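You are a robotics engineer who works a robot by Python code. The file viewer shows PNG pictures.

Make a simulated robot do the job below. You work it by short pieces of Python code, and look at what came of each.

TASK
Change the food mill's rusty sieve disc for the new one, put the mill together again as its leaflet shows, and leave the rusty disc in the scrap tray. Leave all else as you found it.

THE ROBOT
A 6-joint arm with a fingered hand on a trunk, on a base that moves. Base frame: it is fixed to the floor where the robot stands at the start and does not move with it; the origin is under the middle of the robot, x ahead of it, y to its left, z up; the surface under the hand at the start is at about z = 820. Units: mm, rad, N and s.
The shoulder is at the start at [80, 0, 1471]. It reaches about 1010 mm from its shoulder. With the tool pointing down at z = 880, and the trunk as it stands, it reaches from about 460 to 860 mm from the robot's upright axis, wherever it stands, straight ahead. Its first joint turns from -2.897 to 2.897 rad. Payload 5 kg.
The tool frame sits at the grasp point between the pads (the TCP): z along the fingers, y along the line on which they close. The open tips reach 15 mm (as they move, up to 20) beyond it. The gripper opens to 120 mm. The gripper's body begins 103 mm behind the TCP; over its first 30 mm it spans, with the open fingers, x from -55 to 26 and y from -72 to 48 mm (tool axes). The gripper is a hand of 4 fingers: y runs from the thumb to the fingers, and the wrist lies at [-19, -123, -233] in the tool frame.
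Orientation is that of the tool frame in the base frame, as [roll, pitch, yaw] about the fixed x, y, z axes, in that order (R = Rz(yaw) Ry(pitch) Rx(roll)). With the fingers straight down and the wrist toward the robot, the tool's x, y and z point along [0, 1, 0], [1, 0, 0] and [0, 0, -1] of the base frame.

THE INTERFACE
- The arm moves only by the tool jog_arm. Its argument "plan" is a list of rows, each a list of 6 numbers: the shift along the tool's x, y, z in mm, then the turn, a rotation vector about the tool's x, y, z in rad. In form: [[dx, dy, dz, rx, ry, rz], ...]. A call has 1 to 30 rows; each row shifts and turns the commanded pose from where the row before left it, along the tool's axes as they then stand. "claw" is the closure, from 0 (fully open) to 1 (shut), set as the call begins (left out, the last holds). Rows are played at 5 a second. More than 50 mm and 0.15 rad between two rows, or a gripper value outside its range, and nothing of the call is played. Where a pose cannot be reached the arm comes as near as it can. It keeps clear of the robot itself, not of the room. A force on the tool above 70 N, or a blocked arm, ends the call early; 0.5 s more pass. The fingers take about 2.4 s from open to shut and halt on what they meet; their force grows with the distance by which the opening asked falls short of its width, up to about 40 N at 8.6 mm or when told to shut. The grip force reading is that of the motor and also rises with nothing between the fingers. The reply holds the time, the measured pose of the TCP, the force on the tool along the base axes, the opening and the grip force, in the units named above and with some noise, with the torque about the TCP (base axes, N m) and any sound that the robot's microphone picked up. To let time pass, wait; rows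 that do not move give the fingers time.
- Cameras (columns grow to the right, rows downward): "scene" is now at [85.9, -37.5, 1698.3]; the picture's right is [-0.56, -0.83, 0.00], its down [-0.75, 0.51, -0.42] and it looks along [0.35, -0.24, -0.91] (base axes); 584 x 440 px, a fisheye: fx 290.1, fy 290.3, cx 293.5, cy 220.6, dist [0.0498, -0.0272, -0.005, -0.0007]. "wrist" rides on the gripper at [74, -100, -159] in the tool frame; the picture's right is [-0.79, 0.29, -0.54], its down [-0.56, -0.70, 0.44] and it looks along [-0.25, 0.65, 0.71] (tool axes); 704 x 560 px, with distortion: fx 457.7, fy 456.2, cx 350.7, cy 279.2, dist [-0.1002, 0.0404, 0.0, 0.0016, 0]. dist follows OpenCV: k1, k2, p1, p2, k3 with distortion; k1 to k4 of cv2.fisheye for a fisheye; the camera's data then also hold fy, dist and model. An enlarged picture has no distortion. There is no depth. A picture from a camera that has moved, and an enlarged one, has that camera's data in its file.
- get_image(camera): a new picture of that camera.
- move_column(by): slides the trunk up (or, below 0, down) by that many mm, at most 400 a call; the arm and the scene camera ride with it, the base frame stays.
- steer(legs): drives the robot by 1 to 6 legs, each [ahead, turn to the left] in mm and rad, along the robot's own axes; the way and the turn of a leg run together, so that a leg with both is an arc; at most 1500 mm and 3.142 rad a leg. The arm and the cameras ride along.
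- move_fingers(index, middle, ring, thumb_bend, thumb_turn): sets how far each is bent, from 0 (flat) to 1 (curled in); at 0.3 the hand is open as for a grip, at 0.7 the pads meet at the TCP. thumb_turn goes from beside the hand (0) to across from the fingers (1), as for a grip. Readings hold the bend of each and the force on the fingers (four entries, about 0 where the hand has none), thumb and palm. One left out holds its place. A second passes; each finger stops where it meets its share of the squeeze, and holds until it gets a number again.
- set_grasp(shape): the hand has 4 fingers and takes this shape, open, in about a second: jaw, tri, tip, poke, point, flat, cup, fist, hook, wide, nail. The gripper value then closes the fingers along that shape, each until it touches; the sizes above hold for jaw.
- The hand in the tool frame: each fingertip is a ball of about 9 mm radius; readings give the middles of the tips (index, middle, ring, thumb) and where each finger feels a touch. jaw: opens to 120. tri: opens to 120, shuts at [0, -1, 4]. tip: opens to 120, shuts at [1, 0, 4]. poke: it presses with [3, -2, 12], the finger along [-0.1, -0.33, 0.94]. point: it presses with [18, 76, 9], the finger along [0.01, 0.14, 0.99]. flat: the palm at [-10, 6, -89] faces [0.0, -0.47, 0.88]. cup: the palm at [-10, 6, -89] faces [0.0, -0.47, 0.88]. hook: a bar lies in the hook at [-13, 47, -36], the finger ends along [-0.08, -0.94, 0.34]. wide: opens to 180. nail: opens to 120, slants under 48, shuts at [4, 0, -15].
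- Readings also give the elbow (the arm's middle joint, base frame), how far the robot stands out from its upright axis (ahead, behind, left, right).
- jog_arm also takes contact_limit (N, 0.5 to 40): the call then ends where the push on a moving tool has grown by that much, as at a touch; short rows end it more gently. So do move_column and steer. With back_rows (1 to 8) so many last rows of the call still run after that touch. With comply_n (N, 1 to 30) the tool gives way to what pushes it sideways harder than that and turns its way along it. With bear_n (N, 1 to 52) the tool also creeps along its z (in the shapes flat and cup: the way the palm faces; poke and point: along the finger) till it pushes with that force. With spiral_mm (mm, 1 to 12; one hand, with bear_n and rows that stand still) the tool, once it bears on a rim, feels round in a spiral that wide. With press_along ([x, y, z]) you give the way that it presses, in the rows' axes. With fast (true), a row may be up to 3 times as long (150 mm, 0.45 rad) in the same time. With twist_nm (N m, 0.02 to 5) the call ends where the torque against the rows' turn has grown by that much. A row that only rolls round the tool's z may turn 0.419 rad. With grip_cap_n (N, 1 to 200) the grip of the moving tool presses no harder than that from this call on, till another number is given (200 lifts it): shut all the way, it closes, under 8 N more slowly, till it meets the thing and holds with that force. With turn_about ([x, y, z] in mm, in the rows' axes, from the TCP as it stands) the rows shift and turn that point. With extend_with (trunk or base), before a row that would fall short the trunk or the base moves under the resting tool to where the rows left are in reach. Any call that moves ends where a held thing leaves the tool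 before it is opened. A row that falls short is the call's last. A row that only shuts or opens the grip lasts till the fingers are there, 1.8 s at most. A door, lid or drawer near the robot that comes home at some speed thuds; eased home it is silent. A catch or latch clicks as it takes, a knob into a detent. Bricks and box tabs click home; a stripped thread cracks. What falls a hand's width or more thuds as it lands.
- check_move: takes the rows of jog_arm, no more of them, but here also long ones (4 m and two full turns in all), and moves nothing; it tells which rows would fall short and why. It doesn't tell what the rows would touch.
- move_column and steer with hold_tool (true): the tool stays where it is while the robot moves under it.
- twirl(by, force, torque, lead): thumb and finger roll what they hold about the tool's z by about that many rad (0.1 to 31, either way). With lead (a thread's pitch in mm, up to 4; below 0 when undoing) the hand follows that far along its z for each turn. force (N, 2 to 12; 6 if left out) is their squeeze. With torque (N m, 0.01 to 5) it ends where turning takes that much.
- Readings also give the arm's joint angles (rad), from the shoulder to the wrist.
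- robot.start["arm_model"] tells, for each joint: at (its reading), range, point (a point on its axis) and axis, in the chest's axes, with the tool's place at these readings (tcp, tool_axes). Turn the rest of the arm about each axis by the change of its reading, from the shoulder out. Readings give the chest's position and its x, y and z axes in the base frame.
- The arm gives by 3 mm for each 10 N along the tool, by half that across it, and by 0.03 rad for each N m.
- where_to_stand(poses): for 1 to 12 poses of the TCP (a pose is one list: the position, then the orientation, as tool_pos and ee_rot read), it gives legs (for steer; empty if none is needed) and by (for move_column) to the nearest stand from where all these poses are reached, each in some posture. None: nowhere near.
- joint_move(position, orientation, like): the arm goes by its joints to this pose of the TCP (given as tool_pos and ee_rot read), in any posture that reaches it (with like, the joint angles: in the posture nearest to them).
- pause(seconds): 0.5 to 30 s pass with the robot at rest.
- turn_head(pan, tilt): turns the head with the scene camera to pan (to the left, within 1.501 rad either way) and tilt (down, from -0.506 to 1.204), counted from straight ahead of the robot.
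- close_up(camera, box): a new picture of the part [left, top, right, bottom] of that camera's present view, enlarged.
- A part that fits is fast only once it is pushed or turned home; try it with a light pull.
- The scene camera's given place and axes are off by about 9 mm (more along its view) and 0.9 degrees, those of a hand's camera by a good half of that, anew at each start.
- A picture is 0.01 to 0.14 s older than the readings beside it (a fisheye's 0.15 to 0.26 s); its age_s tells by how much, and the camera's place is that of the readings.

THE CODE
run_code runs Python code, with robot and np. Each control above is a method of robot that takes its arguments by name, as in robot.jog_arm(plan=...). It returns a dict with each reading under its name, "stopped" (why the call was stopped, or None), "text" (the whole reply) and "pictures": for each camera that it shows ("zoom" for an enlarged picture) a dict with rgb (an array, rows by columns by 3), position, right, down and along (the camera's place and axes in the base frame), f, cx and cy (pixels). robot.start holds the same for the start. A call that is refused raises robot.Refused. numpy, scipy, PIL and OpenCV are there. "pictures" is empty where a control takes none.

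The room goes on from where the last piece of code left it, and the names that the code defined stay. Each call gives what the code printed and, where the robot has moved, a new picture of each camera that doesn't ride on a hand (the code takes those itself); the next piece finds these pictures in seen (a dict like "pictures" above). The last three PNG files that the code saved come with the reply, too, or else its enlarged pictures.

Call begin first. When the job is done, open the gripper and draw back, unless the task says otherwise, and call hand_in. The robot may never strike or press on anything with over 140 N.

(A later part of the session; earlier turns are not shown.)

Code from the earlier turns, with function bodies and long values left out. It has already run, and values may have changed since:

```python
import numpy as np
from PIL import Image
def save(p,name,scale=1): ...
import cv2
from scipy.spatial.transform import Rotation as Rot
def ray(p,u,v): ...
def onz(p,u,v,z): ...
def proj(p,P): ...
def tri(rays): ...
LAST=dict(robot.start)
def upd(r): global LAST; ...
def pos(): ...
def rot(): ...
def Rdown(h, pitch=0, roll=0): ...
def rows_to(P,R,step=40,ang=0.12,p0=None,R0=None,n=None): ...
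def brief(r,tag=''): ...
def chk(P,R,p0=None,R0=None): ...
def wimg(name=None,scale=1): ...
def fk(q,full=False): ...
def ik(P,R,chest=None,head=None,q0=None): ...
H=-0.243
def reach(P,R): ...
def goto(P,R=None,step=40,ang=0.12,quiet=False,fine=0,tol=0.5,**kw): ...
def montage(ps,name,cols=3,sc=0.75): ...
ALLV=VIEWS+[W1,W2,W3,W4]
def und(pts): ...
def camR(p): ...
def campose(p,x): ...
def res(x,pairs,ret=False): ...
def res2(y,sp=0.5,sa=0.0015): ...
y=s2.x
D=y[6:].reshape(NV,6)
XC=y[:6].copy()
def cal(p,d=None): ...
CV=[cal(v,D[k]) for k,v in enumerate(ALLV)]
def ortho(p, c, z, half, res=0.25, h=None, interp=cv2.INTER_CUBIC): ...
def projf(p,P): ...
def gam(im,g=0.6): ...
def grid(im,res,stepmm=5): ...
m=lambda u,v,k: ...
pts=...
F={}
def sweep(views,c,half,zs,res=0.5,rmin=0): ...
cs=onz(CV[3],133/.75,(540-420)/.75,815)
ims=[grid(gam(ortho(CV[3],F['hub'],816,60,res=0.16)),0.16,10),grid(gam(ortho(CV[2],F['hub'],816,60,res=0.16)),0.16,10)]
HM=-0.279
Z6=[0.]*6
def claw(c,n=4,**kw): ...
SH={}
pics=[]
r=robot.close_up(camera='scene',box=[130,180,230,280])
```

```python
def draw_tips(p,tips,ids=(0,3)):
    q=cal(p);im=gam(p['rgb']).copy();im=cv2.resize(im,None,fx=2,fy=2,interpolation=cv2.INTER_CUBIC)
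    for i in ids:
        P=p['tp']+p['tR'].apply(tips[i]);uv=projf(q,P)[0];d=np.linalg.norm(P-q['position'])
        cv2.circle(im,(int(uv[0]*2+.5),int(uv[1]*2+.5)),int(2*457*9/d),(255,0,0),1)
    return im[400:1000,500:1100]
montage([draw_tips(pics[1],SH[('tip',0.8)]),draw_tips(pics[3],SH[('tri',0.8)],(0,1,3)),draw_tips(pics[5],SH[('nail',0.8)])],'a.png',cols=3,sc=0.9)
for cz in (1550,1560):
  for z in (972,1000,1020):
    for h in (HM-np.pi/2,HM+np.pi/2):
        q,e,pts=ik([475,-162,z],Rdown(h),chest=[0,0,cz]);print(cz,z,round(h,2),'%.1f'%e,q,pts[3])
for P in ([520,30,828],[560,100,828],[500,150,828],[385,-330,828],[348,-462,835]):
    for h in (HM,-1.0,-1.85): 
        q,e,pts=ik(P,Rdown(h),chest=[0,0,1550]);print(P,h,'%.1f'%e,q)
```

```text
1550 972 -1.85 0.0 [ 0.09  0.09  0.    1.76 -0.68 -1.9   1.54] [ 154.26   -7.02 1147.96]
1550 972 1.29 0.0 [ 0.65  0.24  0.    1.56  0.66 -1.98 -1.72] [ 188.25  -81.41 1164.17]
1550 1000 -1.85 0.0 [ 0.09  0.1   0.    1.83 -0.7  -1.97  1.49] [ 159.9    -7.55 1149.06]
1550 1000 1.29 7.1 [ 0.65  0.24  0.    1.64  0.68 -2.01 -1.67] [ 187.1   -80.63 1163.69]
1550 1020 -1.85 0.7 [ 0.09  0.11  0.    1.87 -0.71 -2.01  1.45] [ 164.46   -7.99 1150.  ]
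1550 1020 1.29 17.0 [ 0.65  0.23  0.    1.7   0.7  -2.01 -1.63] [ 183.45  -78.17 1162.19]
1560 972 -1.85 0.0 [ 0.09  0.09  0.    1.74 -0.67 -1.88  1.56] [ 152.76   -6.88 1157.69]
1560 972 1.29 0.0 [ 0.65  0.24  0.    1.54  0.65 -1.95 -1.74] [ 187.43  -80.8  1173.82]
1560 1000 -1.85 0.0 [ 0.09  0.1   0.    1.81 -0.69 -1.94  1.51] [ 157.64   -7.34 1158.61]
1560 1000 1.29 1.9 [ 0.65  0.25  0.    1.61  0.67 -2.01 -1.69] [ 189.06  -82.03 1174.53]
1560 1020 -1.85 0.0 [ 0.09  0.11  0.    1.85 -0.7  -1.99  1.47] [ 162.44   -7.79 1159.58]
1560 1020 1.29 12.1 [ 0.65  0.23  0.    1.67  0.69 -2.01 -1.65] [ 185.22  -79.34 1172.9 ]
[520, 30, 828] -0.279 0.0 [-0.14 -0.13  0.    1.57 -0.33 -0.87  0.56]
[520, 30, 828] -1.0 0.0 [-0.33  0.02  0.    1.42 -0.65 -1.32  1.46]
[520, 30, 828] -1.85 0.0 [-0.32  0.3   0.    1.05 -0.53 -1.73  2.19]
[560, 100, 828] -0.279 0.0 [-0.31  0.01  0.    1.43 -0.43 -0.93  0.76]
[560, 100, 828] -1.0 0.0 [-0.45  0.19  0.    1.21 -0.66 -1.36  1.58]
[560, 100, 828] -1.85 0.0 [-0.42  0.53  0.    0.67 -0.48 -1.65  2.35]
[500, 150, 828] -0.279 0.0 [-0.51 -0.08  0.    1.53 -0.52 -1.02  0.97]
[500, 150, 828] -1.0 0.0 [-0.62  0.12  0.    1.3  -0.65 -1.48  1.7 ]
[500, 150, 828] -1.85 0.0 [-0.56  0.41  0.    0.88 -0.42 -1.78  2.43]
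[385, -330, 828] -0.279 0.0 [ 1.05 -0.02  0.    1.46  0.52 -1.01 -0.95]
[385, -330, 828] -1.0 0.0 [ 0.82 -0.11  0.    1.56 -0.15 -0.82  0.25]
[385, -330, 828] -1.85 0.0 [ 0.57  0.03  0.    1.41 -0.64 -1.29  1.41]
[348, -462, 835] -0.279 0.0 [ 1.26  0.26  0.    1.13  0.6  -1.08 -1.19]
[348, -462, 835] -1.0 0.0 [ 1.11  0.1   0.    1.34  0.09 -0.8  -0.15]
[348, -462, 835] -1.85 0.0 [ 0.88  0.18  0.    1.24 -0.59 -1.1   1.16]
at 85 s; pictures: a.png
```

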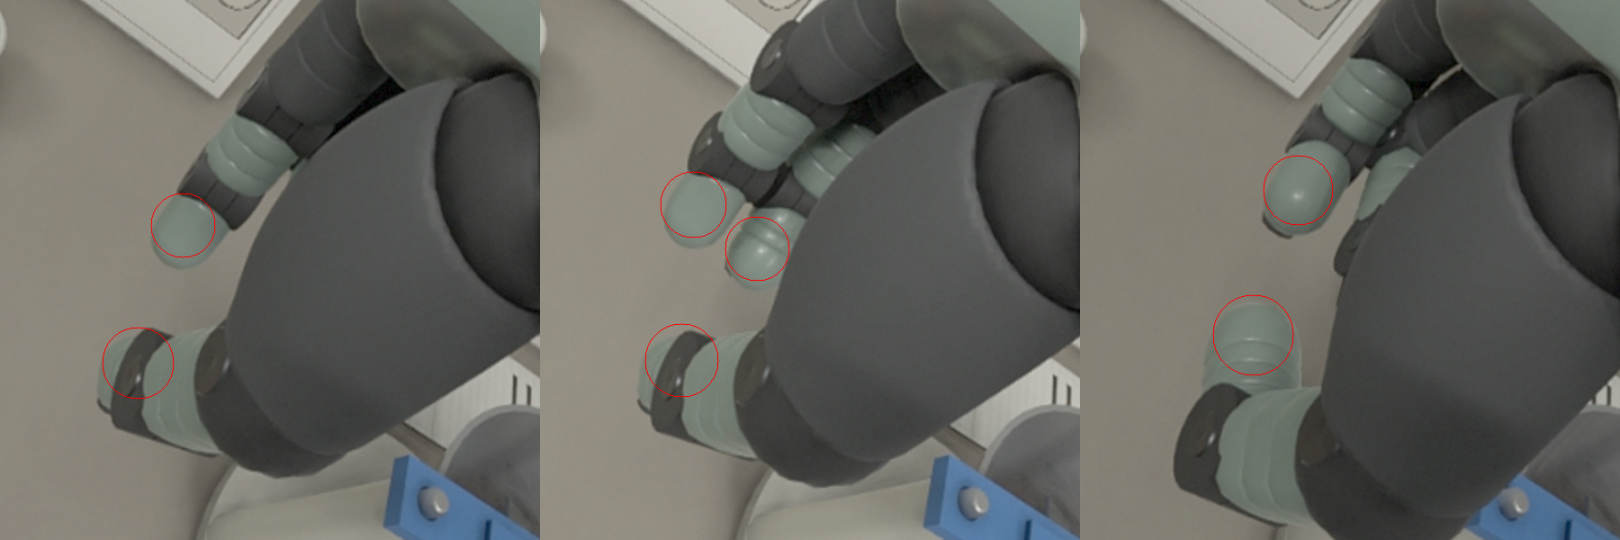

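```python
upd(robot.set_grasp(shape='tip')); claw(0.7,5)
goto([520,60,860],Rdown(HM),fine=2)
def down(d,lim=3,step=2,**kw):
    n=int(np.ceil(abs(d)/step));v=rot().inv().apply([0,0,-d/n])
    r=upd(robot.jog_arm(plan=[[float(v[0]),float(v[1]),float(v[2]),0,0,0]]*n,contact_limit=lim,**kw));brief(r,'down');return r
goto([520,60,842],Rdown(HM),fine=2)
r=down(16,lim=2.5,step=1); print(r['text'])
r=upd(robot.pause(seconds=0.5)); print(r['text'])
p=wimg('a.png',1.5)
goto([520,60,860],Rdown(HM))
```

```text
goto(2) t 92.9 pos [520.5, 61.1, 859.6] rot [3.139, 0.004, 1.295] F [-0.2, 0.0, 0.7] M [0.0, 0.02, 0.01] w 35.4 ff 0.0 stopped None
goto(2) t 94.5 pos [518.5, 58.7, 843.0] rot [3.134, 0.0, 1.29] F [0.7, 0.0, -0.6] M [-0.02, -0.04, 0.0] w 35.4 ff 0.0 stopped None
down t 97.1 pos [518.8, 59.3, 835.2] rot [3.134, 0.0, 1.29] F [0.0, 0.6, 1.1] M [-0.01, -0.03, 0.0] w 36.3 ff 0.0 stopped stopped in row 10: the force on the tool changed by as much as was asked; the commanded pose now lies on the row's line, as far along as the tool got
clock: 97.1
tool_pos: [518.8, 59.3, 835.2]
ee_rot: [3.134, 0.0, 1.29]
force: [0.0, 0.6, 1.1]
moment: [-0.01, -0.03, 0.0]
width: 36.3
finger_force: 0.0
shape: tip
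bend: [0.57, 0.93, 0.95, 0.57, 1.0]
finger forces: [0.6, 0.0, 0.1, 0.0, 0.0, 0.0]
fingertips: [[0.0, 27.0, 4.9], [-10.9, -3.9, -55.7], [-32.6, -8.1, -64.6], [-0.5, -29.3, 3.1]]
touch: [[4.5, 29.3, 16.1], -, -, -]
joint angles: [-0.234, -0.124, 0.0, 1.588, -0.386, -0.915, 0.665]
elbow: [71.5, -1.2, 1139.7]
joints allow a turn about the tool's z of: [2.443, -3.316]
trunk travel left (down, up): [-830.0, 10.0]
robot x, y, heading: [3.0, -1.0, 0.001]
stands out: [577.0, 296.0, 338.0, 338.0]
chest position: [-0.2, -0.1, 1550.8]
chest axes: [[1.0, 0.0, 0.0001], [0.0, 1.0, 0.0], [-0.0001, 0.0, 1.0]]
head pan, tilt: [-0.593, 1.136]
stopped in row 10: the force on the tool changed by as much as was asked; the commanded pose now lies on the row's line, as far along as the tool got
clock: 97.6
tool_pos: [517.3, 57.5, 834.9]
ee_rot: [3.134, 0.0, 1.29]
force: [0.0, -0.2, 1.6]
mean force: [-0.36, -0.14, 0.5]
moment: [0.03, 0.0, 0.01]
width: 37.4
finger_force: 0.2
shape: tip
bend: [0.57, 0.93, 0.95, 0.57, 1.0]
finger forces: [0.1, 0.0, 0.0, 0.1, 0.1, 0.1]
fingertips: [[0.0, 27.0, 4.9], [-10.9, -3.9, -55.7], [-32.6, -8.1, -64.6], [-0.5, -29.3, 3.1]]
joint angles: [-0.23, -0.126, 0.0, 1.592, -0.384, -0.915, 0.663]
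elbow: [65.3, -2.2, 1141.5]
trunk travel left (down, up): [-830.0, 10.0]
robot x, y, heading: [3.0, -1.0, 0.001]
stands out: [577.0, 296.0, 338.0, 338.0]
chest position: [0.0, -0.1, 1550.8]
chest axes: [[1.0, 0.0, 0.0], [0.0, 1.0, 0.0], [0.0, 0.0, 1.0]]
head pan, tilt: [-0.593, 1.136]
goto(0) t 98.2 pos [519.6, 62.5, 861.5] rot [-3.139, 0.006, 1.299] F [0.4, 0.9, 0.0] M [0.02, 0.03, -0.03] w 37.4 ff 0.1 stopped None
at 98 s; pictures: scene, a.png
```

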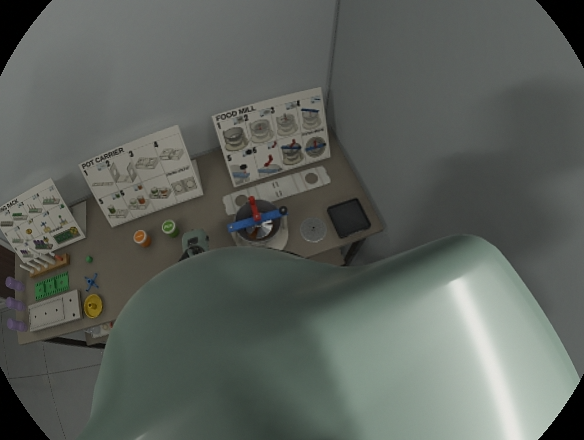

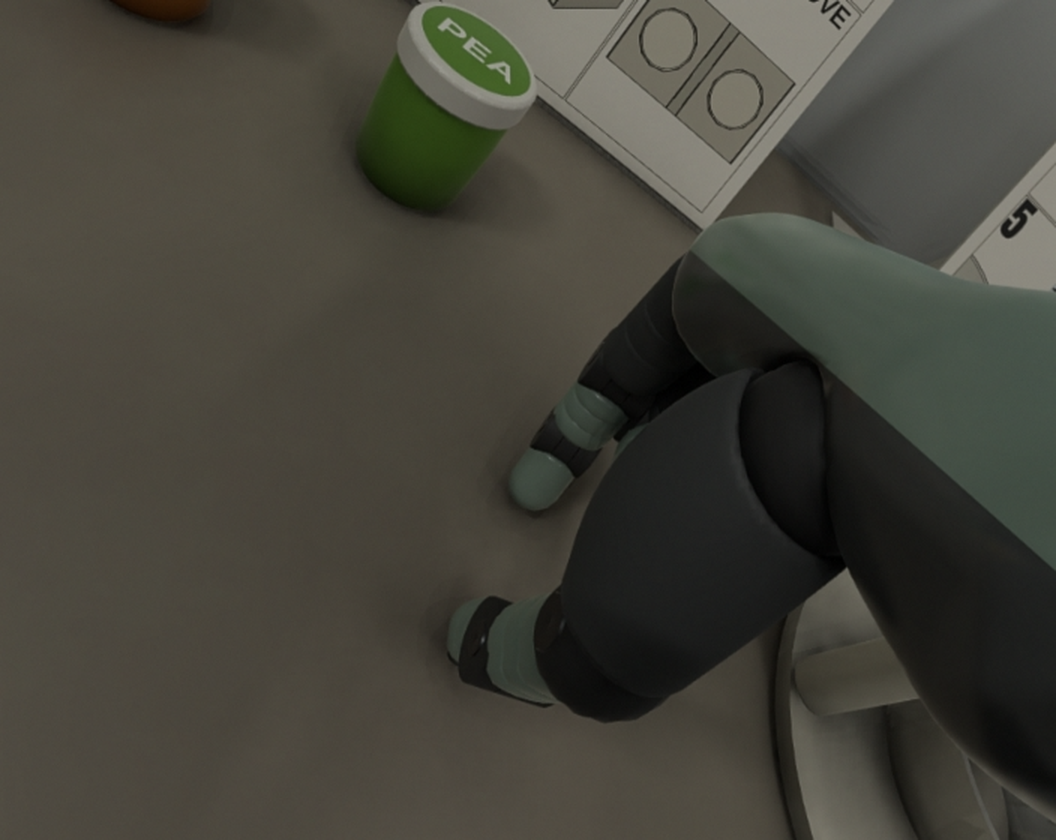

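```python
def rel(d,w=(0,0,0),n=1,hold=0,**kw):
    R=rot();v=R.inv().apply(np.array(d,float)/n);ww=R.inv().apply(np.array(w,float)/n)
    return upd(robot.jog_arm(plan=[[float(a) for a in list(v)+list(ww)]]*n+[Z6]*hold,**kw))
def pr(r): print(r['clock'],r['tool_pos'],r['ee_rot'],r['joint angles'],r['chest position'])
for i in range(3): pr(rel([0,0,0]))
for d in ([0.5,0,0],)*5+([-0.5,0,0],)*5+([0,0.5,0],)*5+([0,-0.5,0],)*5+([0,0,1],)*3+([0,0,-1],)*3:
    print(d,end=' ');pr(rel(d))
```

```text
98.4 [520.0, 62.4, 861.4] [-3.139, 0.006, 1.299] [-0.237, -0.124, 0.0, 1.669, -0.358, -0.998, 0.618] [0.2, -0.1, 1550.8]
98.7 [519.9, 62.4, 861.5] [-3.139, 0.006, 1.299] [-0.237, -0.124, 0.0, 1.669, -0.358, -0.998, 0.618] [-0.1, -0.1, 1550.8]
99.0 [520.1, 62.4, 861.4] [-3.139, 0.004, 1.299] [-0.237, -0.124, 0.0, 1.669, -0.358, -0.998, 0.618] [0.1, -0.1, 1550.8]
[0.5, 0, 0] 99.5 [520.9, 60.7, 860.9] [-3.139, 0.004, 1.299] [-0.234, -0.122, 0.0, 1.667, -0.358, -0.998, 0.616] [0.1, -0.1, 1550.8]
[0.5, 0, 0] 99.8 [520.8, 60.7, 860.9] [-3.139, 0.004, 1.299] [-0.234, -0.122, 0.0, 1.667, -0.358, -0.998, 0.616] [0.0, -0.1, 1550.8]
[0.5, 0, 0] 100.4 [522.7, 60.3, 860.2] [-3.139, 0.006, 1.299] [-0.232, -0.117, 0.0, 1.66, -0.356, -0.995, 0.614] [0.2, 0.0, 1550.8]
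[0.5, 0, 0] 100.6 [522.7, 60.2, 860.5] [-3.139, 0.004, 1.299] [-0.232, -0.117, 0.0, 1.66, -0.356, -0.995, 0.614] [-0.1, -0.1, 1550.8]
[0.5, 0, 0] 101.1 [523.8, 59.3, 860.1] [-3.139, 0.004, 1.299] [-0.23, -0.115, 0.0, 1.658, -0.354, -0.995, 0.613] [0.0, -0.1, 1550.8]
[-0.5, 0, 0] 101.6 [523.8, 60.4, 859.8] [-3.139, 0.006, 1.299] [-0.232, -0.117, 0.0, 1.66, -0.356, -0.995, 0.614] [0.0, -0.1, 1550.8]
[-0.5, 0, 0] 101.9 [523.8, 60.4, 859.8] [-3.139, 0.006, 1.299] [-0.232, -0.117, 0.0, 1.66, -0.356, -0.995, 0.614] [0.1, -0.1, 1550.8]
[-0.5, 0, 0] 102.4 [523.1, 60.0, 860.1] [-3.139, 0.004, 1.299] [-0.232, -0.117, 0.0, 1.663, -0.356, -0.997, 0.614] [0.0, -0.1, 1550.8]
[-0.5, 0, 0] 102.8 [521.7, 60.9, 861.3] [-3.139, 0.006, 1.299] [-0.232, -0.12, 0.0, 1.665, -0.356, -0.997, 0.614] [0.0, -0.1, 1550.8]
[-0.5, 0, 0] 103.5 [521.8, 62.0, 861.3] [-3.139, 0.006, 1.299] [-0.236, -0.12, 0.0, 1.665, -0.358, -0.998, 0.618] [0.0, 0.0, 1550.8]
[0, 0.5, 0] 104.1 [521.6, 60.8, 861.7] [-3.139, 0.006, 1.299] [-0.237, -0.122, 0.0, 1.667, -0.358, -1.0, 0.618] [-0.2, -0.1, 1550.8]
[0, 0.5, 0] 104.7 [522.4, 62.9, 860.6] [-3.139, 0.006, 1.299] [-0.241, -0.12, 0.0, 1.667, -0.361, -1.0, 0.623] [0.0, 0.0, 1550.8]
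[0, 0.5, 0] 105.0 [522.5, 62.5, 860.6] [-3.139, 0.004, 1.299] [-0.239, -0.12, 0.0, 1.667, -0.36, -1.0, 0.621] [0.0, -0.1, 1550.8]
[0, 0.5, 0] 105.5 [521.8, 63.5, 861.5] [-3.139, 0.004, 1.299] [-0.241, -0.119, 0.0, 1.665, -0.361, -1.0, 0.625] [0.0, -0.1, 1550.8]
[0, 0.5, 0] 105.8 [521.8, 63.6, 861.5] [-3.139, 0.006, 1.299] [-0.241, -0.119, 0.0, 1.665, -0.361, -1.0, 0.623] [0.0, -0.1, 1550.8]
[0, -0.5, 0] 106.4 [520.6, 62.2, 860.9] [-3.139, 0.006, 1.299] [-0.239, -0.122, 0.0, 1.667, -0.36, -0.998, 0.62] [0.0, -0.1, 1550.8]
[0, -0.5, 0] 106.6 [520.7, 62.2, 860.9] [-3.139, 0.004, 1.299] [-0.239, -0.122, 0.0, 1.667, -0.36, -0.998, 0.62] [0.1, -0.1, 1550.8]
[0, -0.5, 0] 107.0 [521.5, 61.4, 861.2] [-3.139, 0.004, 1.299] [-0.236, -0.12, 0.0, 1.665, -0.358, -0.998, 0.618] [0.0, -0.1, 1550.8]
[0, -0.5, 0] 107.4 [522.2, 60.7, 861.4] [-3.139, 0.004, 1.299] [-0.236, -0.12, 0.0, 1.669, -0.358, -1.0, 0.616] [0.0, -0.1, 1550.8]
[0, -0.5, 0] 107.8 [520.6, 60.6, 859.9] [-3.139, 0.004, 1.299] [-0.234, -0.122, 0.0, 1.669, -0.356, -1.0, 0.614] [0.1, -0.1, 1550.8]
[0, 0, 1] 108.3 [521.2, 61.4, 862.6] [-3.139, 0.004, 1.299] [-0.234, -0.122, 0.0, 1.672, -0.356, -1.002, 0.614] [0.1, -0.1, 1550.8]
[0, 0, 1] 108.8 [521.1, 59.7, 862.9] [-3.139, 0.004, 1.299] [-0.234, -0.122, 0.0, 1.676, -0.356, -1.005, 0.613] [0.1, -0.1, 1550.8]
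[0, 0, 1] 109.1 [521.0, 59.7, 862.8] [-3.139, 0.006, 1.299] [-0.234, -0.122, 0.0, 1.676, -0.354, -1.005, 0.613] [0.0, -0.1, 1550.8]
[0, 0, -1] 109.4 [521.0, 59.7, 862.7] [-3.139, 0.006, 1.299] [-0.234, -0.122, 0.0, 1.676, -0.354, -1.005, 0.613] [0.0, -0.1, 1550.8]
[0, 0, -1] 109.8 [521.1, 60.8, 861.3] [-3.139, 0.006, 1.299] [-0.234, -0.122, 0.0, 1.672, -0.356, -1.002, 0.614] [0.0, -0.1, 1550.8]
[0, 0, -1] 110.2 [523.7, 60.8, 861.1] [-3.139, 0.004, 1.299] [-0.232, -0.12, 0.0, 1.667, -0.356, -0.998, 0.613] [0.0, -0.1, 1550.8]
at 110 s; pictures: scene
```

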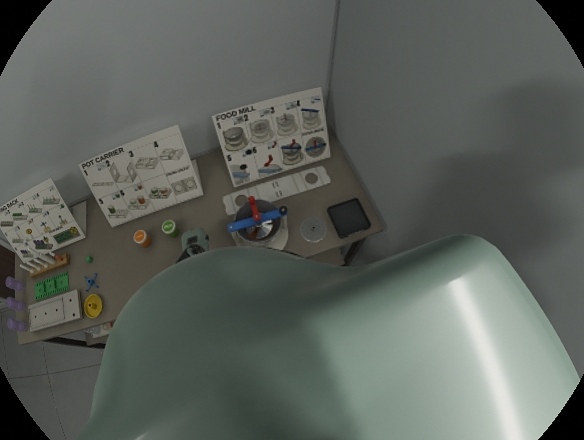

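```python
p0=wimg();g0=cv2.cvtColor(p0['rgb'],cv2.COLOR_RGB2GRAY)
Pp=onz(cal(p0),300,75,860);uv0=projf(cal(p0),Pp)[0]
mk=np.zeros_like(g0);mk[20:170,220:360]=255
fp=cv2.goodFeaturesToTrack(g0,30,0.05,5,mask=mk)
cum=np.zeros(3);R0=rot();pp0=pos()
for d in ([0,0.5,0],)*6+([0,-0.5,0],)*6+([0.5,0,0],)*4+([-0.5,0,0],)*4:
    r=rel(d,hold=1);cum+=d;p=wimg();g=cv2.cvtColor(p['rgb'],cv2.COLOR_RGB2GRAY)
    f1,st,_=cv2.calcOpticalFlowPyrLK(g0,g,fp,None);sh=np.median((f1-fp)[:,0],0)
    print(cum,'read',pos()-pp0,'| img',sh,'pred read',projf(cal(p),Pp)[0]-uv0,'pred cmd',projf(cal(p0),Pp-cum)[0]-uv0)
```

```text
[0.  0.5 0. ] read [-1.9 -0.5 -1.1] | img [ 1.83 -1.37] pred read [2.21 0.08] pred cmd [0.69 0.4 ]
[0. 1. 0.] read [-2.  -0.5 -1.2] | img [ 1.84 -1.55] pred read [2.25 0.02] pred cmd [1.38 0.8 ]
[0.  1.5 0. ] read [-0.8  0.9 -0.5] | img [3.44 0.76] pred read [1.9  1.72] pred cmd [2.07 1.2 ]
[0. 2. 0.] read [-1.8  0.8 -0.9] | img [2.31 1.99] pred read [3.59 1.49] pred cmd [2.76 1.6 ]
[0.  2.5 0. ] read [-1.8  0.9 -0.9] | img [2.39 1.87] pred read [3.76 1.57] pred cmd [3.45 2.  ]
[0. 3. 0.] read [-1.8  2.7  0.1] | img [4.61 2.67] pred read [3.89 3.25] pred cmd [4.14 2.4 ]
[0.  2.5 0. ] read [-1.7  2.7  0.1] | img [4.65 2.86] pred read [3.99 3.45] pred cmd [3.45 2.  ]
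[0. 2. 0.] read [-2.4  3.  -0.2] | img [3.58 1.73] pred read [4.02 2.22] pred cmd [2.76 1.6 ]
[0.  1.5 0. ] read [-1.6  1.5  0.3] | img [2.69 1.79] pred read [4.7  2.77] pred cmd [2.07 1.2 ]
[0. 1. 0.] read [-1.8  0.9 -2. ] | img [ 2.37 -0.77] pred read [1.88 1.19] pred cmd [1.38 0.8 ]
[0.  0.5 0. ] read [-1.7  0.9 -1.9] | img [ 2.33 -0.72] pred read [1.79 1.12] pred cmd [0.69 0.4 ]
[0. 0. 0.] read [-2.1 -0.5  1.3] | img [1.5  0.58] pred read [0.78 0.63] pred cmd [0. 0.]
[0.5 0.  0. ] read [-2.1 -0.5  1.3] | img [1.6  0.46] pred read [0.91 0.39] pred cmd [-0.11  0.44]
[1. 0. 0.] read [-0.7  0.  -1.3] | img [1.7  0.52] pred read [2.05 2.09] pred cmd [-0.21  0.88]
[1.5 0.  0. ] read [-0.8  0.  -1.1] | img [1.33 0.69] pred read [1.94 2.34] pred cmd [-0.32  1.32]
[2. 0. 0.] read [-0.8  0.  -1.2] | img [1.38 0.58] pred read [1.95 2.23] pred cmd [-0.42  1.76]
[1.5 0.  0. ] read [-1.4  0.7  1.8] | img [-0.52  0.62] pred read [-0.76 -0.55] pred cmd [-0.32  1.32]
[1. 0. 0.] read [-1.  -0.3 -1.3] | img [ 0.51 -1.22] pred read [ 2.81 -0.13] pred cmd [-0.21  0.88]
[0.5 0.  0. ] read [-2.9 -0.4  0. ] | img [ 1.54 -0.31] pred read [2.93 1.34] pred cmd [-0.11  0.44]
[0. 0. 0.] read [-2.9 -0.4 -0.2] | img [ 1.68 -0.48] pred read [3.09 1.19] pred cmd [0. 0.]
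at 120 s; pictures: scene
```

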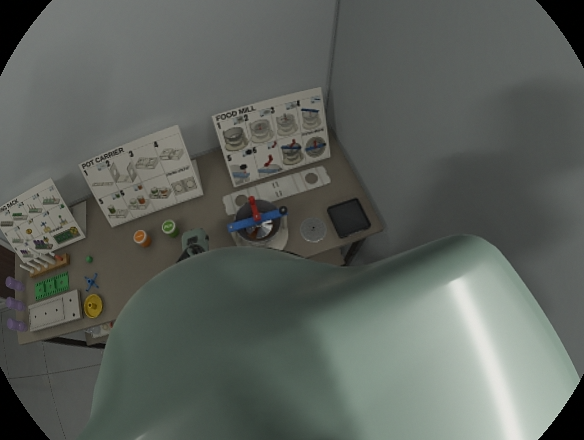

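```python
class C: pass
C.p=pos()+[1.2,0.3,0.3];C.R=rot();C.n=3
def fuse(a=None):
    a=max(1/(C.n+1),0.15) if a is None else a
    if np.linalg.norm(pos()-C.p)>5: a=1;C.n=0;print('  (resync %.1f)'%np.linalg.norm(pos()-C.p))
    C.p=C.p+a*(pos()-C.p);C.R=C.R*Rot.from_rotvec(a*(C.R.inv()*rot()).as_rotvec());C.n+=1
def sync(): C.p=pos();C.R=rot();C.n=1
def mv(P=None,R=None,step=30,ang=0.1,hold=0,quiet=False,free=True,tag='mv',**kw):
    P=C.p.copy() if P is None else np.array(P,float);R=C.R if R is None else R
    p0=C.p.copy();R0=C.R
    rows=rows_to(P,R,step,ang,p0=p0,R0=R0)+[Z6]*hold
    while rows:
        r=upd(robot.jog_arm(plan=rows[:30],**kw));rows=rows[30:]
        if r['stopped']: break
    if r['stopped']:
        L=np.linalg.norm(P-p0)
        t=np.clip((pos()-p0)@(P-p0)/L**2,0,1) if L>0.5 else 1
        C.p=p0+t*(P-p0);C.R=R0*Rot.from_rotvec(t*(R0.inv()*R).as_rotvec());C.n=min(C.n,3)
    else:
        C.p=P;C.R=R
        if free: fuse()
    if not quiet or r['stopped']: brief(r,tag)
    return r
def mz(z,**kw): return mv([C.p[0],C.p[1],z],**kw)
def fing(r=None):
    r=LAST if r is None else r
    print('   tips',r['fingertips'][0],r['fingertips'][1],r['fingertips'][3],'ff',r['finger forces'],'touch',r.get('touch'),'w',r['width'],r['finger_force'], r.get('sound',''))
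def wz(box,name=None,scale=1):
    r=robot.close_up(camera='wrist',box=[int(b) for b in box]);p=r['pictures']['zoom'];p['tp']=pos();p['tR']=rot();p['cp']=C.p.copy();p['cR']=C.R
    if name: Image.fromarray(cv2.resize(gam(p['rgb']),None,fx=scale,fy=scale,interpolation=cv2.INTER_CUBIC)).save(name)
    return p
HC=HM-np.pi/2
mz(1010)
mv([500,-60,1015],Rdown(-1.0))
mv([470,-150,1015],Rdown(HC),hold=1)
p=wimg('a.png',1.5);VC1=p
z=wz([200,250,480,530],'b.png',1.4);VC1z=z
print({k:v for k,v in z.items() if k!='rgb'})
```

```text
mv t 121.9 pos [520.9, 60.1, 1011.0] rot [-3.139, 0.004, 1.299] F [0.1, 0.5, -0.2] M [-0.02, -0.01, 0.0] w 37.4 ff 0.0 stopped None
mv t 123.8 pos [501.4, -62.0, 1015.3] rot [-3.135, -0.005, 0.56] F [0.5, 0.1, 0.7] M [0.01, -0.02, -0.04] w 37.4 ff 0.1 stopped None
mv t 126.2 pos [471.2, -149.7, 1012.1] rot [-3.137, 0.002, -0.283] F [-1.2, -0.2, 0.6] M [-0.05, 0.0, -0.01] w 37.4 ff 0.1 stopped None
{'position': array([ 571.1,  -75.6, 1170.7]), 'right': array([-0.84, -0.06,  0.54]), 'down': array([-0.34,  0.83, -0.44]), 'along': array([-0.42, -0.55, -0.72]), 'f': 885.4, 'cx': 374.7, 'cy': 57.3, 'age_s': 0.04, 'tp': array([ 471.2, -149.7, 1012.1]), 'tR': Rotation.from_matrix(array([[ 0.96, -0.28, -0.  ],
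                            [-0.28, -0.96,  0.  ],
                            [-0.  , -0.  , -1.  ]])), 'cp': array([ 470.2 , -149.95, 1014.52]), 'cR': Rotation.from_matrix(array([[ 0.96, -0.28, -0.  ],
                            [-0.28, -0.96,  0.  ],
                            [-0.  , -0.  , -1.  ]]))}
at 126 s; pictures: scene, a.png, b.png
```

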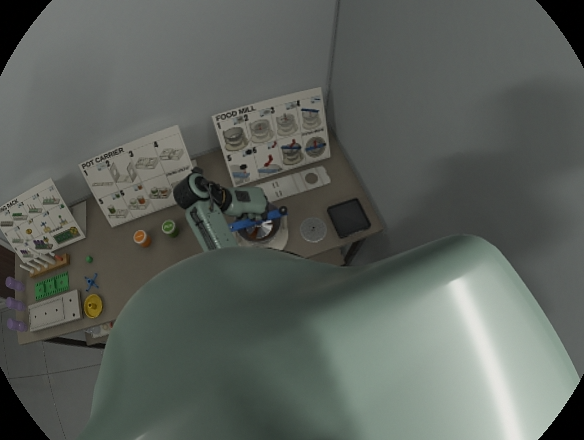

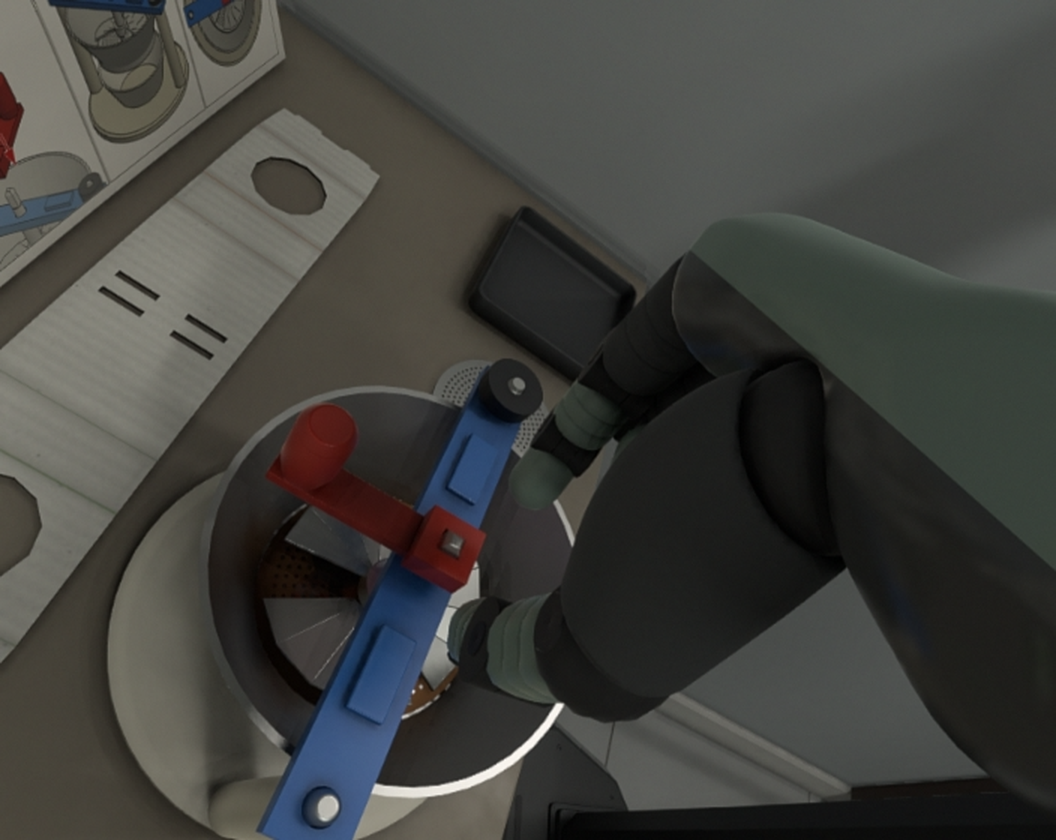

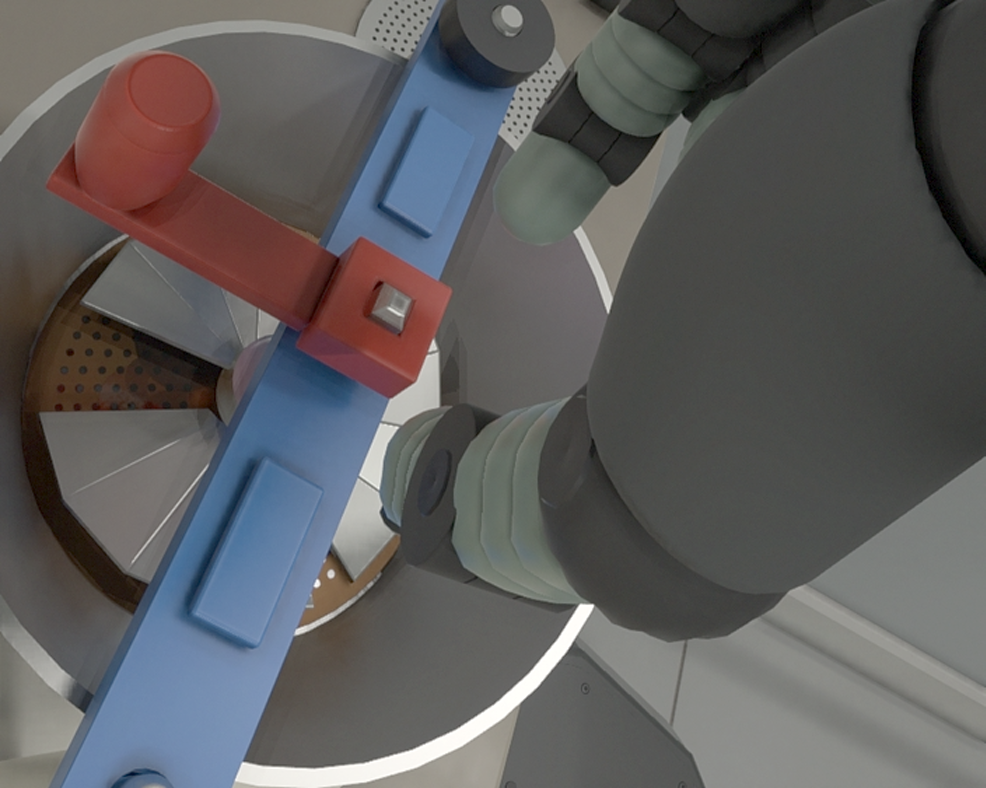

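```python
M0=np.array([475.0,-162.2]);ea=np.array([np.cos(HM),np.sin(HM)]);eb=np.array([-np.sin(HM),np.cos(HM)])
def tom(P): return np.array([(P[:2]-M0)@ea,(P[:2]-M0)@eb,P[2]])
def fromm(a,b,z): return np.r_[M0+a*ea+b*eb,z]
q=cal(VC1z)
for n,(u,v),zs in [('hubtop',(361,237),[972]),('hubtop',(452,289),[972]),('hubtop',(415,380),[972]),('hubtop',(322,328),[972]),('hubbot',(388,398),[958,960,962]),('hubbot',(297,346),[958,960,962]),('shaft',(396,303),[972,974,976]),('knob',(167,90),[988,991,994]),('pad',(263,459),[953,955]),('pad',(254,643),[953,955]),('stud',(509,17),[965,967,969]),('baredge',(200,490),[951,953]),('baredge',(335,510),[951,953])]:
    print(n,[tom(onz(q,u/1.4,v/1.4,z)) for z in zs])
def wire(p,segs,name=None,scale=1.4,col=(0,255,0),im=None):
    if im is None: im=cv2.resize(gam(p['rgb']),None,fx=scale,fy=scale,interpolation=cv2.INTER_CUBIC)
    for s in segs:
        uv=(projf(p,np.array(s,float))+0.5)*scale-0.5
        cv2.polylines(im,[np.round(uv*8).astype(np.int32)],False,col,1,cv2.LINE_AA,3)
    if name: Image.fromarray(im).save(name)
    return im
def circ(c,r,R=None,n=48):
    t=np.linspace(0,2*np.pi,n+1);P=np.c_[r*np.cos(t),r*np.sin(t),0*t]
    return np.array(c)+(P if R is None else R.apply(P))
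def boxm(a0,a1,b0,b1,z0,z1):
    c=[(a0,b0),(a1,b0),(a1,b1),(a0,b1),(a0,b0)]
    return [[fromm(a,b,z) for a,b in c] for z in (z0,z1)]+[[fromm(a,b,z0),fromm(a,b,z1)] for a,b in c[:4]]
MODEL=boxm(-12.5,12.5,-98,98,944,952)+[circ(fromm(0,-88,z),14) for z in (952,962)]+[circ(fromm(0,88,959),4),circ(fromm(0,0,940),76),circ(fromm(0,0,890),50)]
ims=[wire(cal(VC1),MODEL,scale=2)[440:1120,100:780],wire(CV[10],MODEL,scale=3)[850:1530,600:1280],wire(CV[4],MODEL,scale=2.5)[150:830,0:680],wire(CV[3],MODEL,scale=3)[200:880,0:680]]
montage(ims,'a.png',cols=2,sc=1)
```

```text
hubtop [array([ 13.29,  -9.37, 972.  ])]
hubtop [array([ -8.17, -10.42, 972.  ])]
hubtop [array([ -8.01,  10.67, 972.  ])]
hubtop [array([ 12.63,  11.37, 972.  ])]
hubbot [array([ -9.23,   9.76, 958.  ]), array([ -8.54,  10.74, 960.  ]), array([ -7.85,  11.71, 962.  ])]
hubbot [array([ 11.94,  10.13, 958.  ]), array([ 12.43,  11.1 , 960.  ]), array([ 12.93,  12.07, 962.  ])]
shaft [array([  1.43,  -1.11, 972.  ]), array([  2.07,   0.03, 974.  ]), array([  2.7 ,   1.18, 976.  ])]
knob [array([ 59.79,  -3.73, 988.  ]), array([ 59.89,  -1.82, 991.  ]), array([ 59.99,   0.09, 994.  ])]
pad [array([  7.23,  30.49, 953.  ]), array([  7.76,  31.25, 955.  ])]
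pad [array([ -5.25,  59.18, 953.  ]), array([ -4.61,  59.69, 955.  ])]
stud [array([  1.49, -87.64, 965.  ]), array([  2.1 , -85.71, 967.  ]), array([  2.71, -83.78, 969.  ])]
baredge [array([ 14.88,  40.2 , 951.  ]), array([ 15.34,  40.87, 953.  ])]
baredge [array([-10.33,  31.48, 951.  ]), array([ -9.65,  32.23, 953.  ])]
at 126 s; pictures: a.png
```

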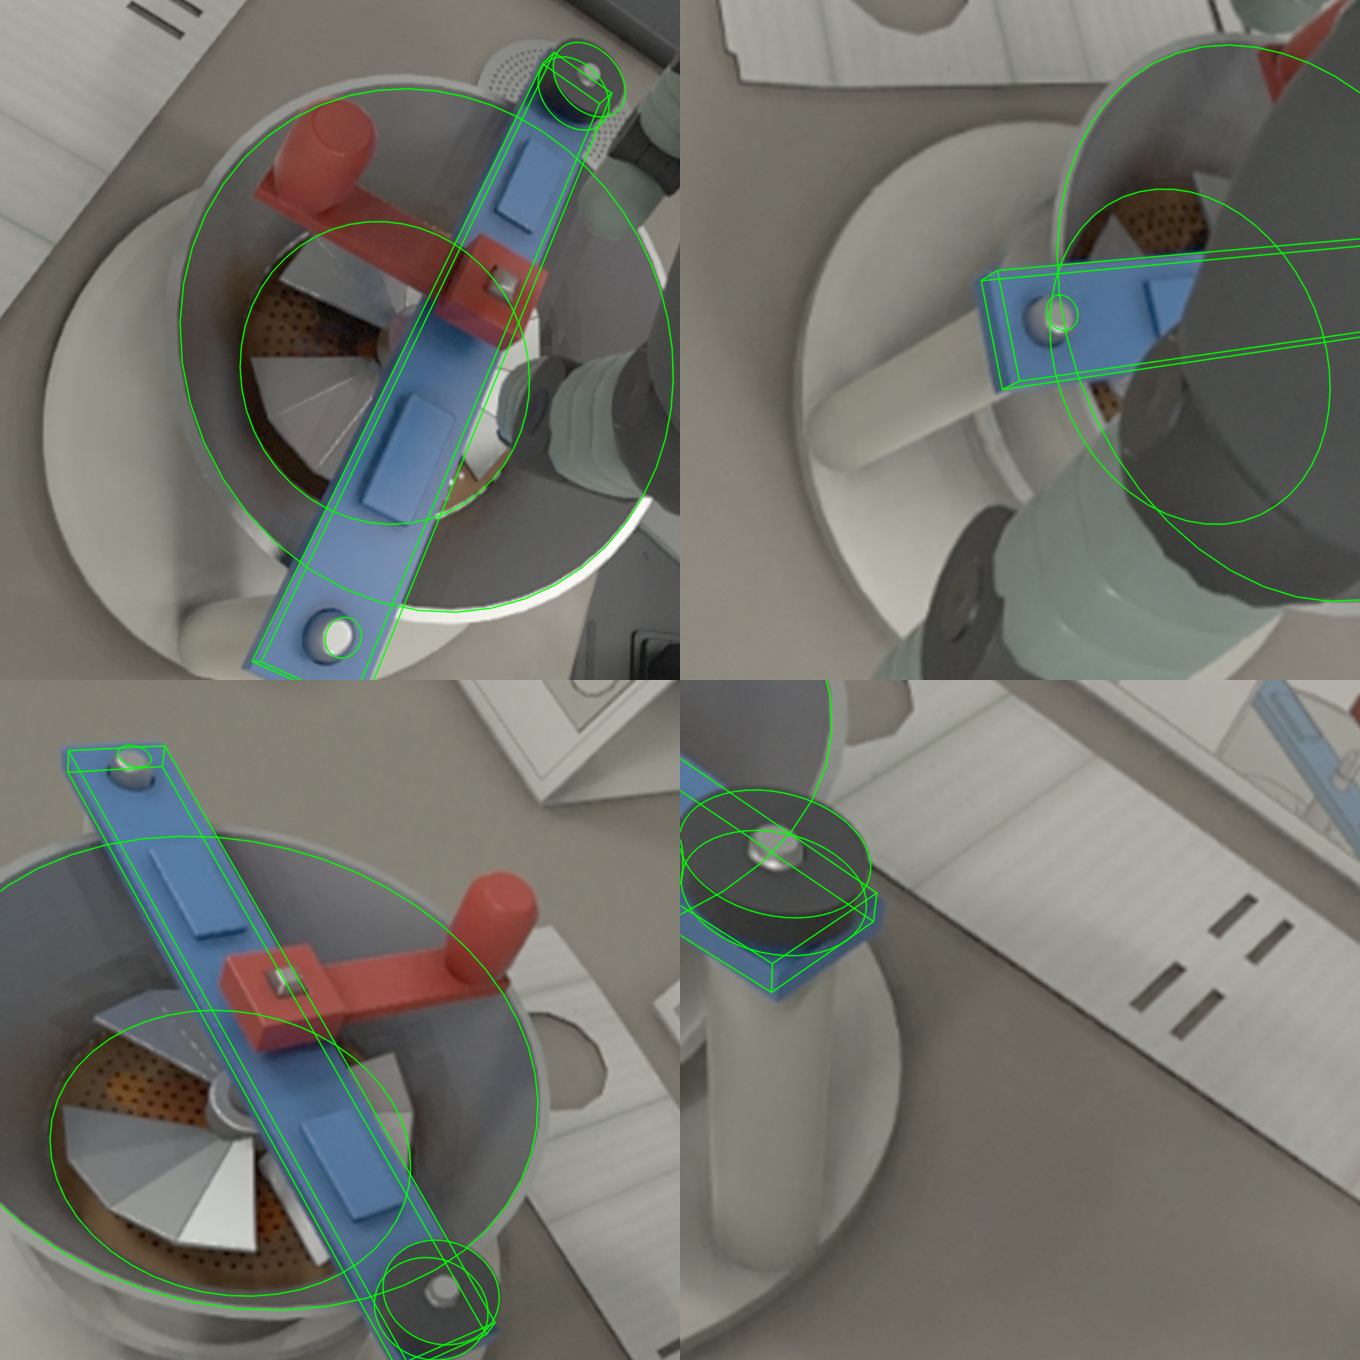

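```python
mv(fromm(1,0,1005),Rdown(HC))
mz(985,step=10,contact_limit=5)
r=mz(975,step=3,contact_limit=4,hold=1);fing()
z=wz([230,260,430,460],'a.png',1.4);q=cal(z)
T=[pos()+rot().apply(LAST['fingertips'][i]) for i in (0,3)];print([tom(t) for t in T])
wire(q,boxm(-10.5,10.5,-10.5,10.5,960,972),'a.png')
```

```text
mv t 126.9 pos [475.5, -162.6, 1003.2] rot [-3.138, 0.003, -0.282] F [-0.1, 0.3, 0.1] M [-0.01, -0.01, 0.01] w 37.4 ff 0.1 stopped None
mv t 128.0 pos [474.8, -164.5, 984.4] rot [-3.138, 0.003, -0.282] F [-0.5, -0.1, 0.0] M [0.02, -0.01, -0.02] w 37.4 ff 0.2 stopped None
mv t 129.2 pos [474.0, -163.3, 974.6] rot [-3.138, 0.003, -0.282] F [-0.9, 0.5, -0.6] M [0.0, 0.01, -0.01] w 37.4 ff 0.0 stopped None
   tips [0.0, 27.0, 4.9] [-10.9, -3.9, -55.7] [-0.5, -29.3, 3.1] ff [0.1, 0.1, 0.0, 0.0, 0.1, 0.0] touch None w 37.4 0.0 
[array([ -0.75, -28.31, 969.6 ]), array([ -1.08,  27.98, 971.61])]
at 129 s; pictures: scene, a.png
```

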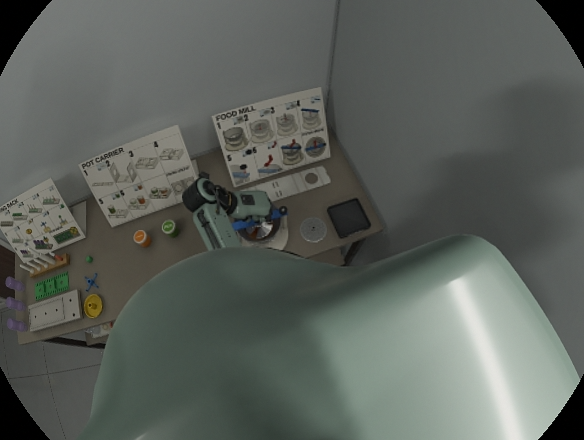

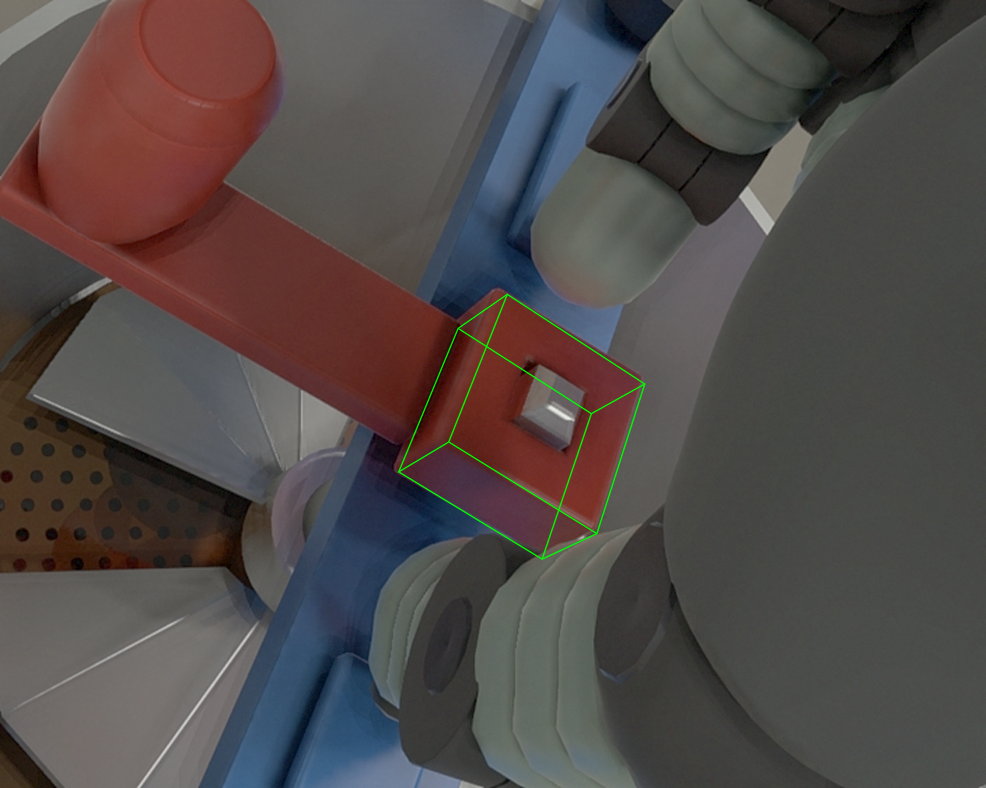

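```python
mv(fromm(1.5,0,973.3),contact_limit=4)
r=claw(1.0,6,grip_cap_n=15);brief(r);fing()
CR_G=wz([230,260,430,460],'a.png',1.2);CR_POSE=(C.p.copy(),C.R)
r=mz(980,step=1.5,contact_limit=8,free=False);fing()
z=wz([230,260,430,460],'b.png',1.2)
```

```text
mv t 129.8 pos [474.7, -161.8, 973.1] rot [-3.138, 0.003, -0.282] F [-0.2, 0.7, 0.6] M [-0.03, -0.03, -0.02] w 37.4 ff 0.1 stopped None
 t 132.4 pos [474.5, -162.2, 973.1] rot [-3.138, 0.003, -0.282] F [-1.2, -1.5, -0.4] M [-0.03, 0.01, -0.01] w 17.9 ff 15.1 stopped None
   tips [1.7, 14.8, 5.0] [-10.5, -3.5, -69.5] [0.2, -19.9, 3.8] ff [13.5, 0.0, 0.0, 0.1, 12.3, 0.1] touch [[0.8, 9.3, 5.0], None, None, [0.0, -13.3, 3.2]] w 17.9 15.1 
mv t 133.7 pos [474.9, -161.4, 979.9] rot [-3.138, 0.003, -0.282] F [0.3, -0.3, 0.1] M [0.0, 0.02, 0.0] w 17.4 ff 14.8 stopped None
   tips [1.7, 14.8, 5.0] [-10.5, -3.5, -69.5] [0.2, -19.9, 3.8] ff [13.2, 0.0, 0.0, 0.0, 12.7, 0.0] touch [[0.7, 9.2, 4.6], None, None, [-0.2, -12.8, 2.7]] w 17.4 14.8
at 134 s; pictures: scene, a.png, b.png
```

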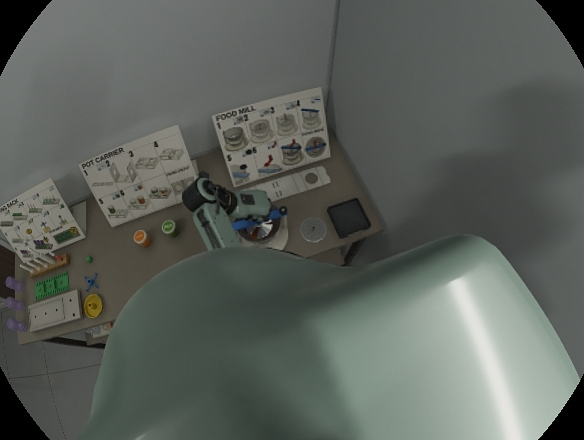

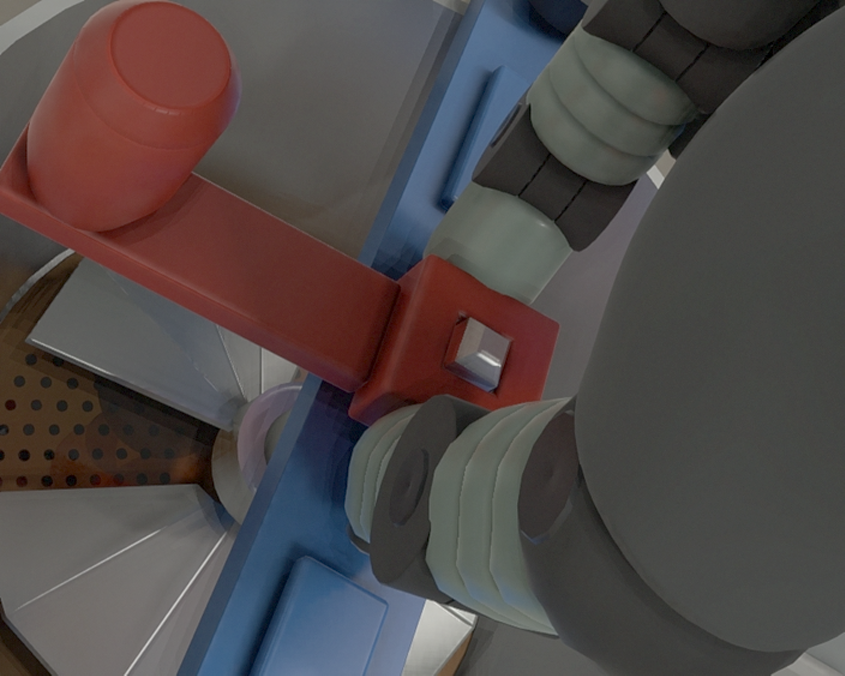

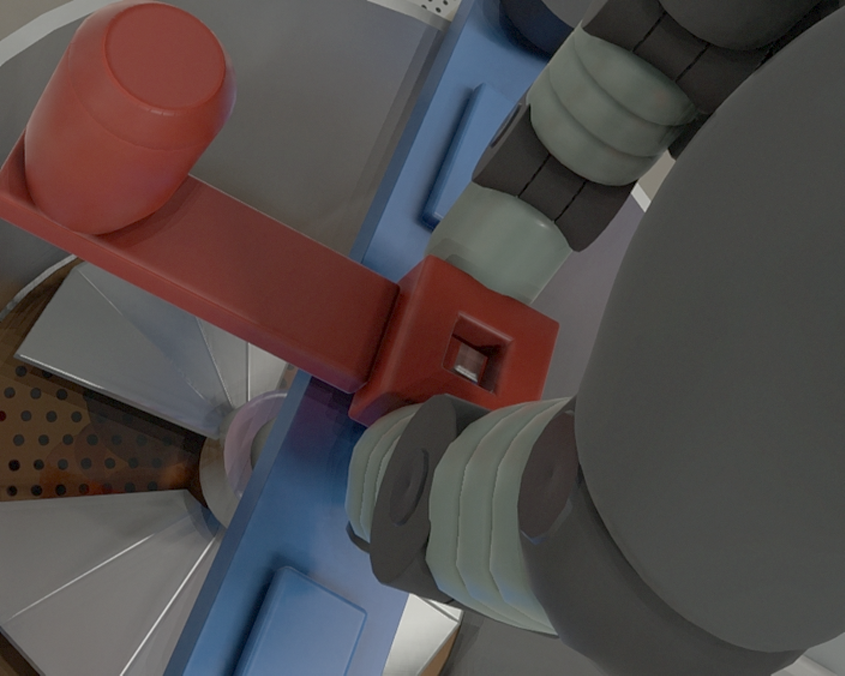

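```python
r=mz(1003,step=5,contact_limit=8);fing()
SH1=wz([230,300,430,500],'a.png',1.2)
mv(fromm(-10,150,1010),Rdown(-1.1),step=20,ang=0.07)
mv(fromm(-10,390,960),Rdown(HM),step=20,ang=0.07)
mz(870,step=20,hold=1);fing()
p=wimg('b.png',1.3)
print('pea',tom(onz(cal(pics[0]),197/0.9,185/0.9,875)),'leafcorner',tom(onz(cal(pics[0]),335/0.9,228/0.9,822)))
```

```text
mv t 135.1 pos [474.1, -163.1, 1003.7] rot [-3.138, 0.001, -0.282] F [-0.3, 0.4, 0.6] M [0.01, 0.01, 0.01] w 17.3 ff 15.1 stopped None
   tips [1.7, 14.8, 5.0] [-10.5, -3.5, -69.5] [0.2, -19.9, 3.8] ff [13.1, 0.1, 0.1, 0.0, 13.1, 0.0] touch [[2.0, 8.8, 4.6], None, None, [0.1, -12.9, 2.1]] w 17.3 15.1 
mv t 137.7 pos [506.2, -13.6, 1008.7] rot [3.136, 0.003, 0.472] F [-0.2, -0.2, -0.1] M [-0.02, -0.02, -0.01] w 17.3 ff 14.4 stopped None
mv t 140.6 pos [573.5, 214.0, 960.6] rot [-3.139, -0.001, 1.287] F [0.0, -0.5, -0.3] M [-0.02, 0.01, 0.0] w 17.3 ff 15.2 stopped None
mv t 142.0 pos [573.0, 215.1, 869.7] rot [-3.138, 0.0, 1.295] F [-0.6, 0.9, 0.9] M [-0.01, 0.03, 0.04] w 17.3 ff 15.3 stopped None
   tips [1.7, 14.8, 5.0] [-10.5, -3.5, -69.5] [0.2, -19.9, 3.8] ff [13.1, 0.0, 0.1, 0.1, 13.0, 0.0] touch [[1.9, 9.5, 5.4], None, None, [1.2, -12.4, 3.0]] w 17.3 15.3 
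pea [118.77 325.93 875.  ] leafcorner [239.34 172.05 822.  ]
at 142 s; pictures: scene, a.png, b.png
```

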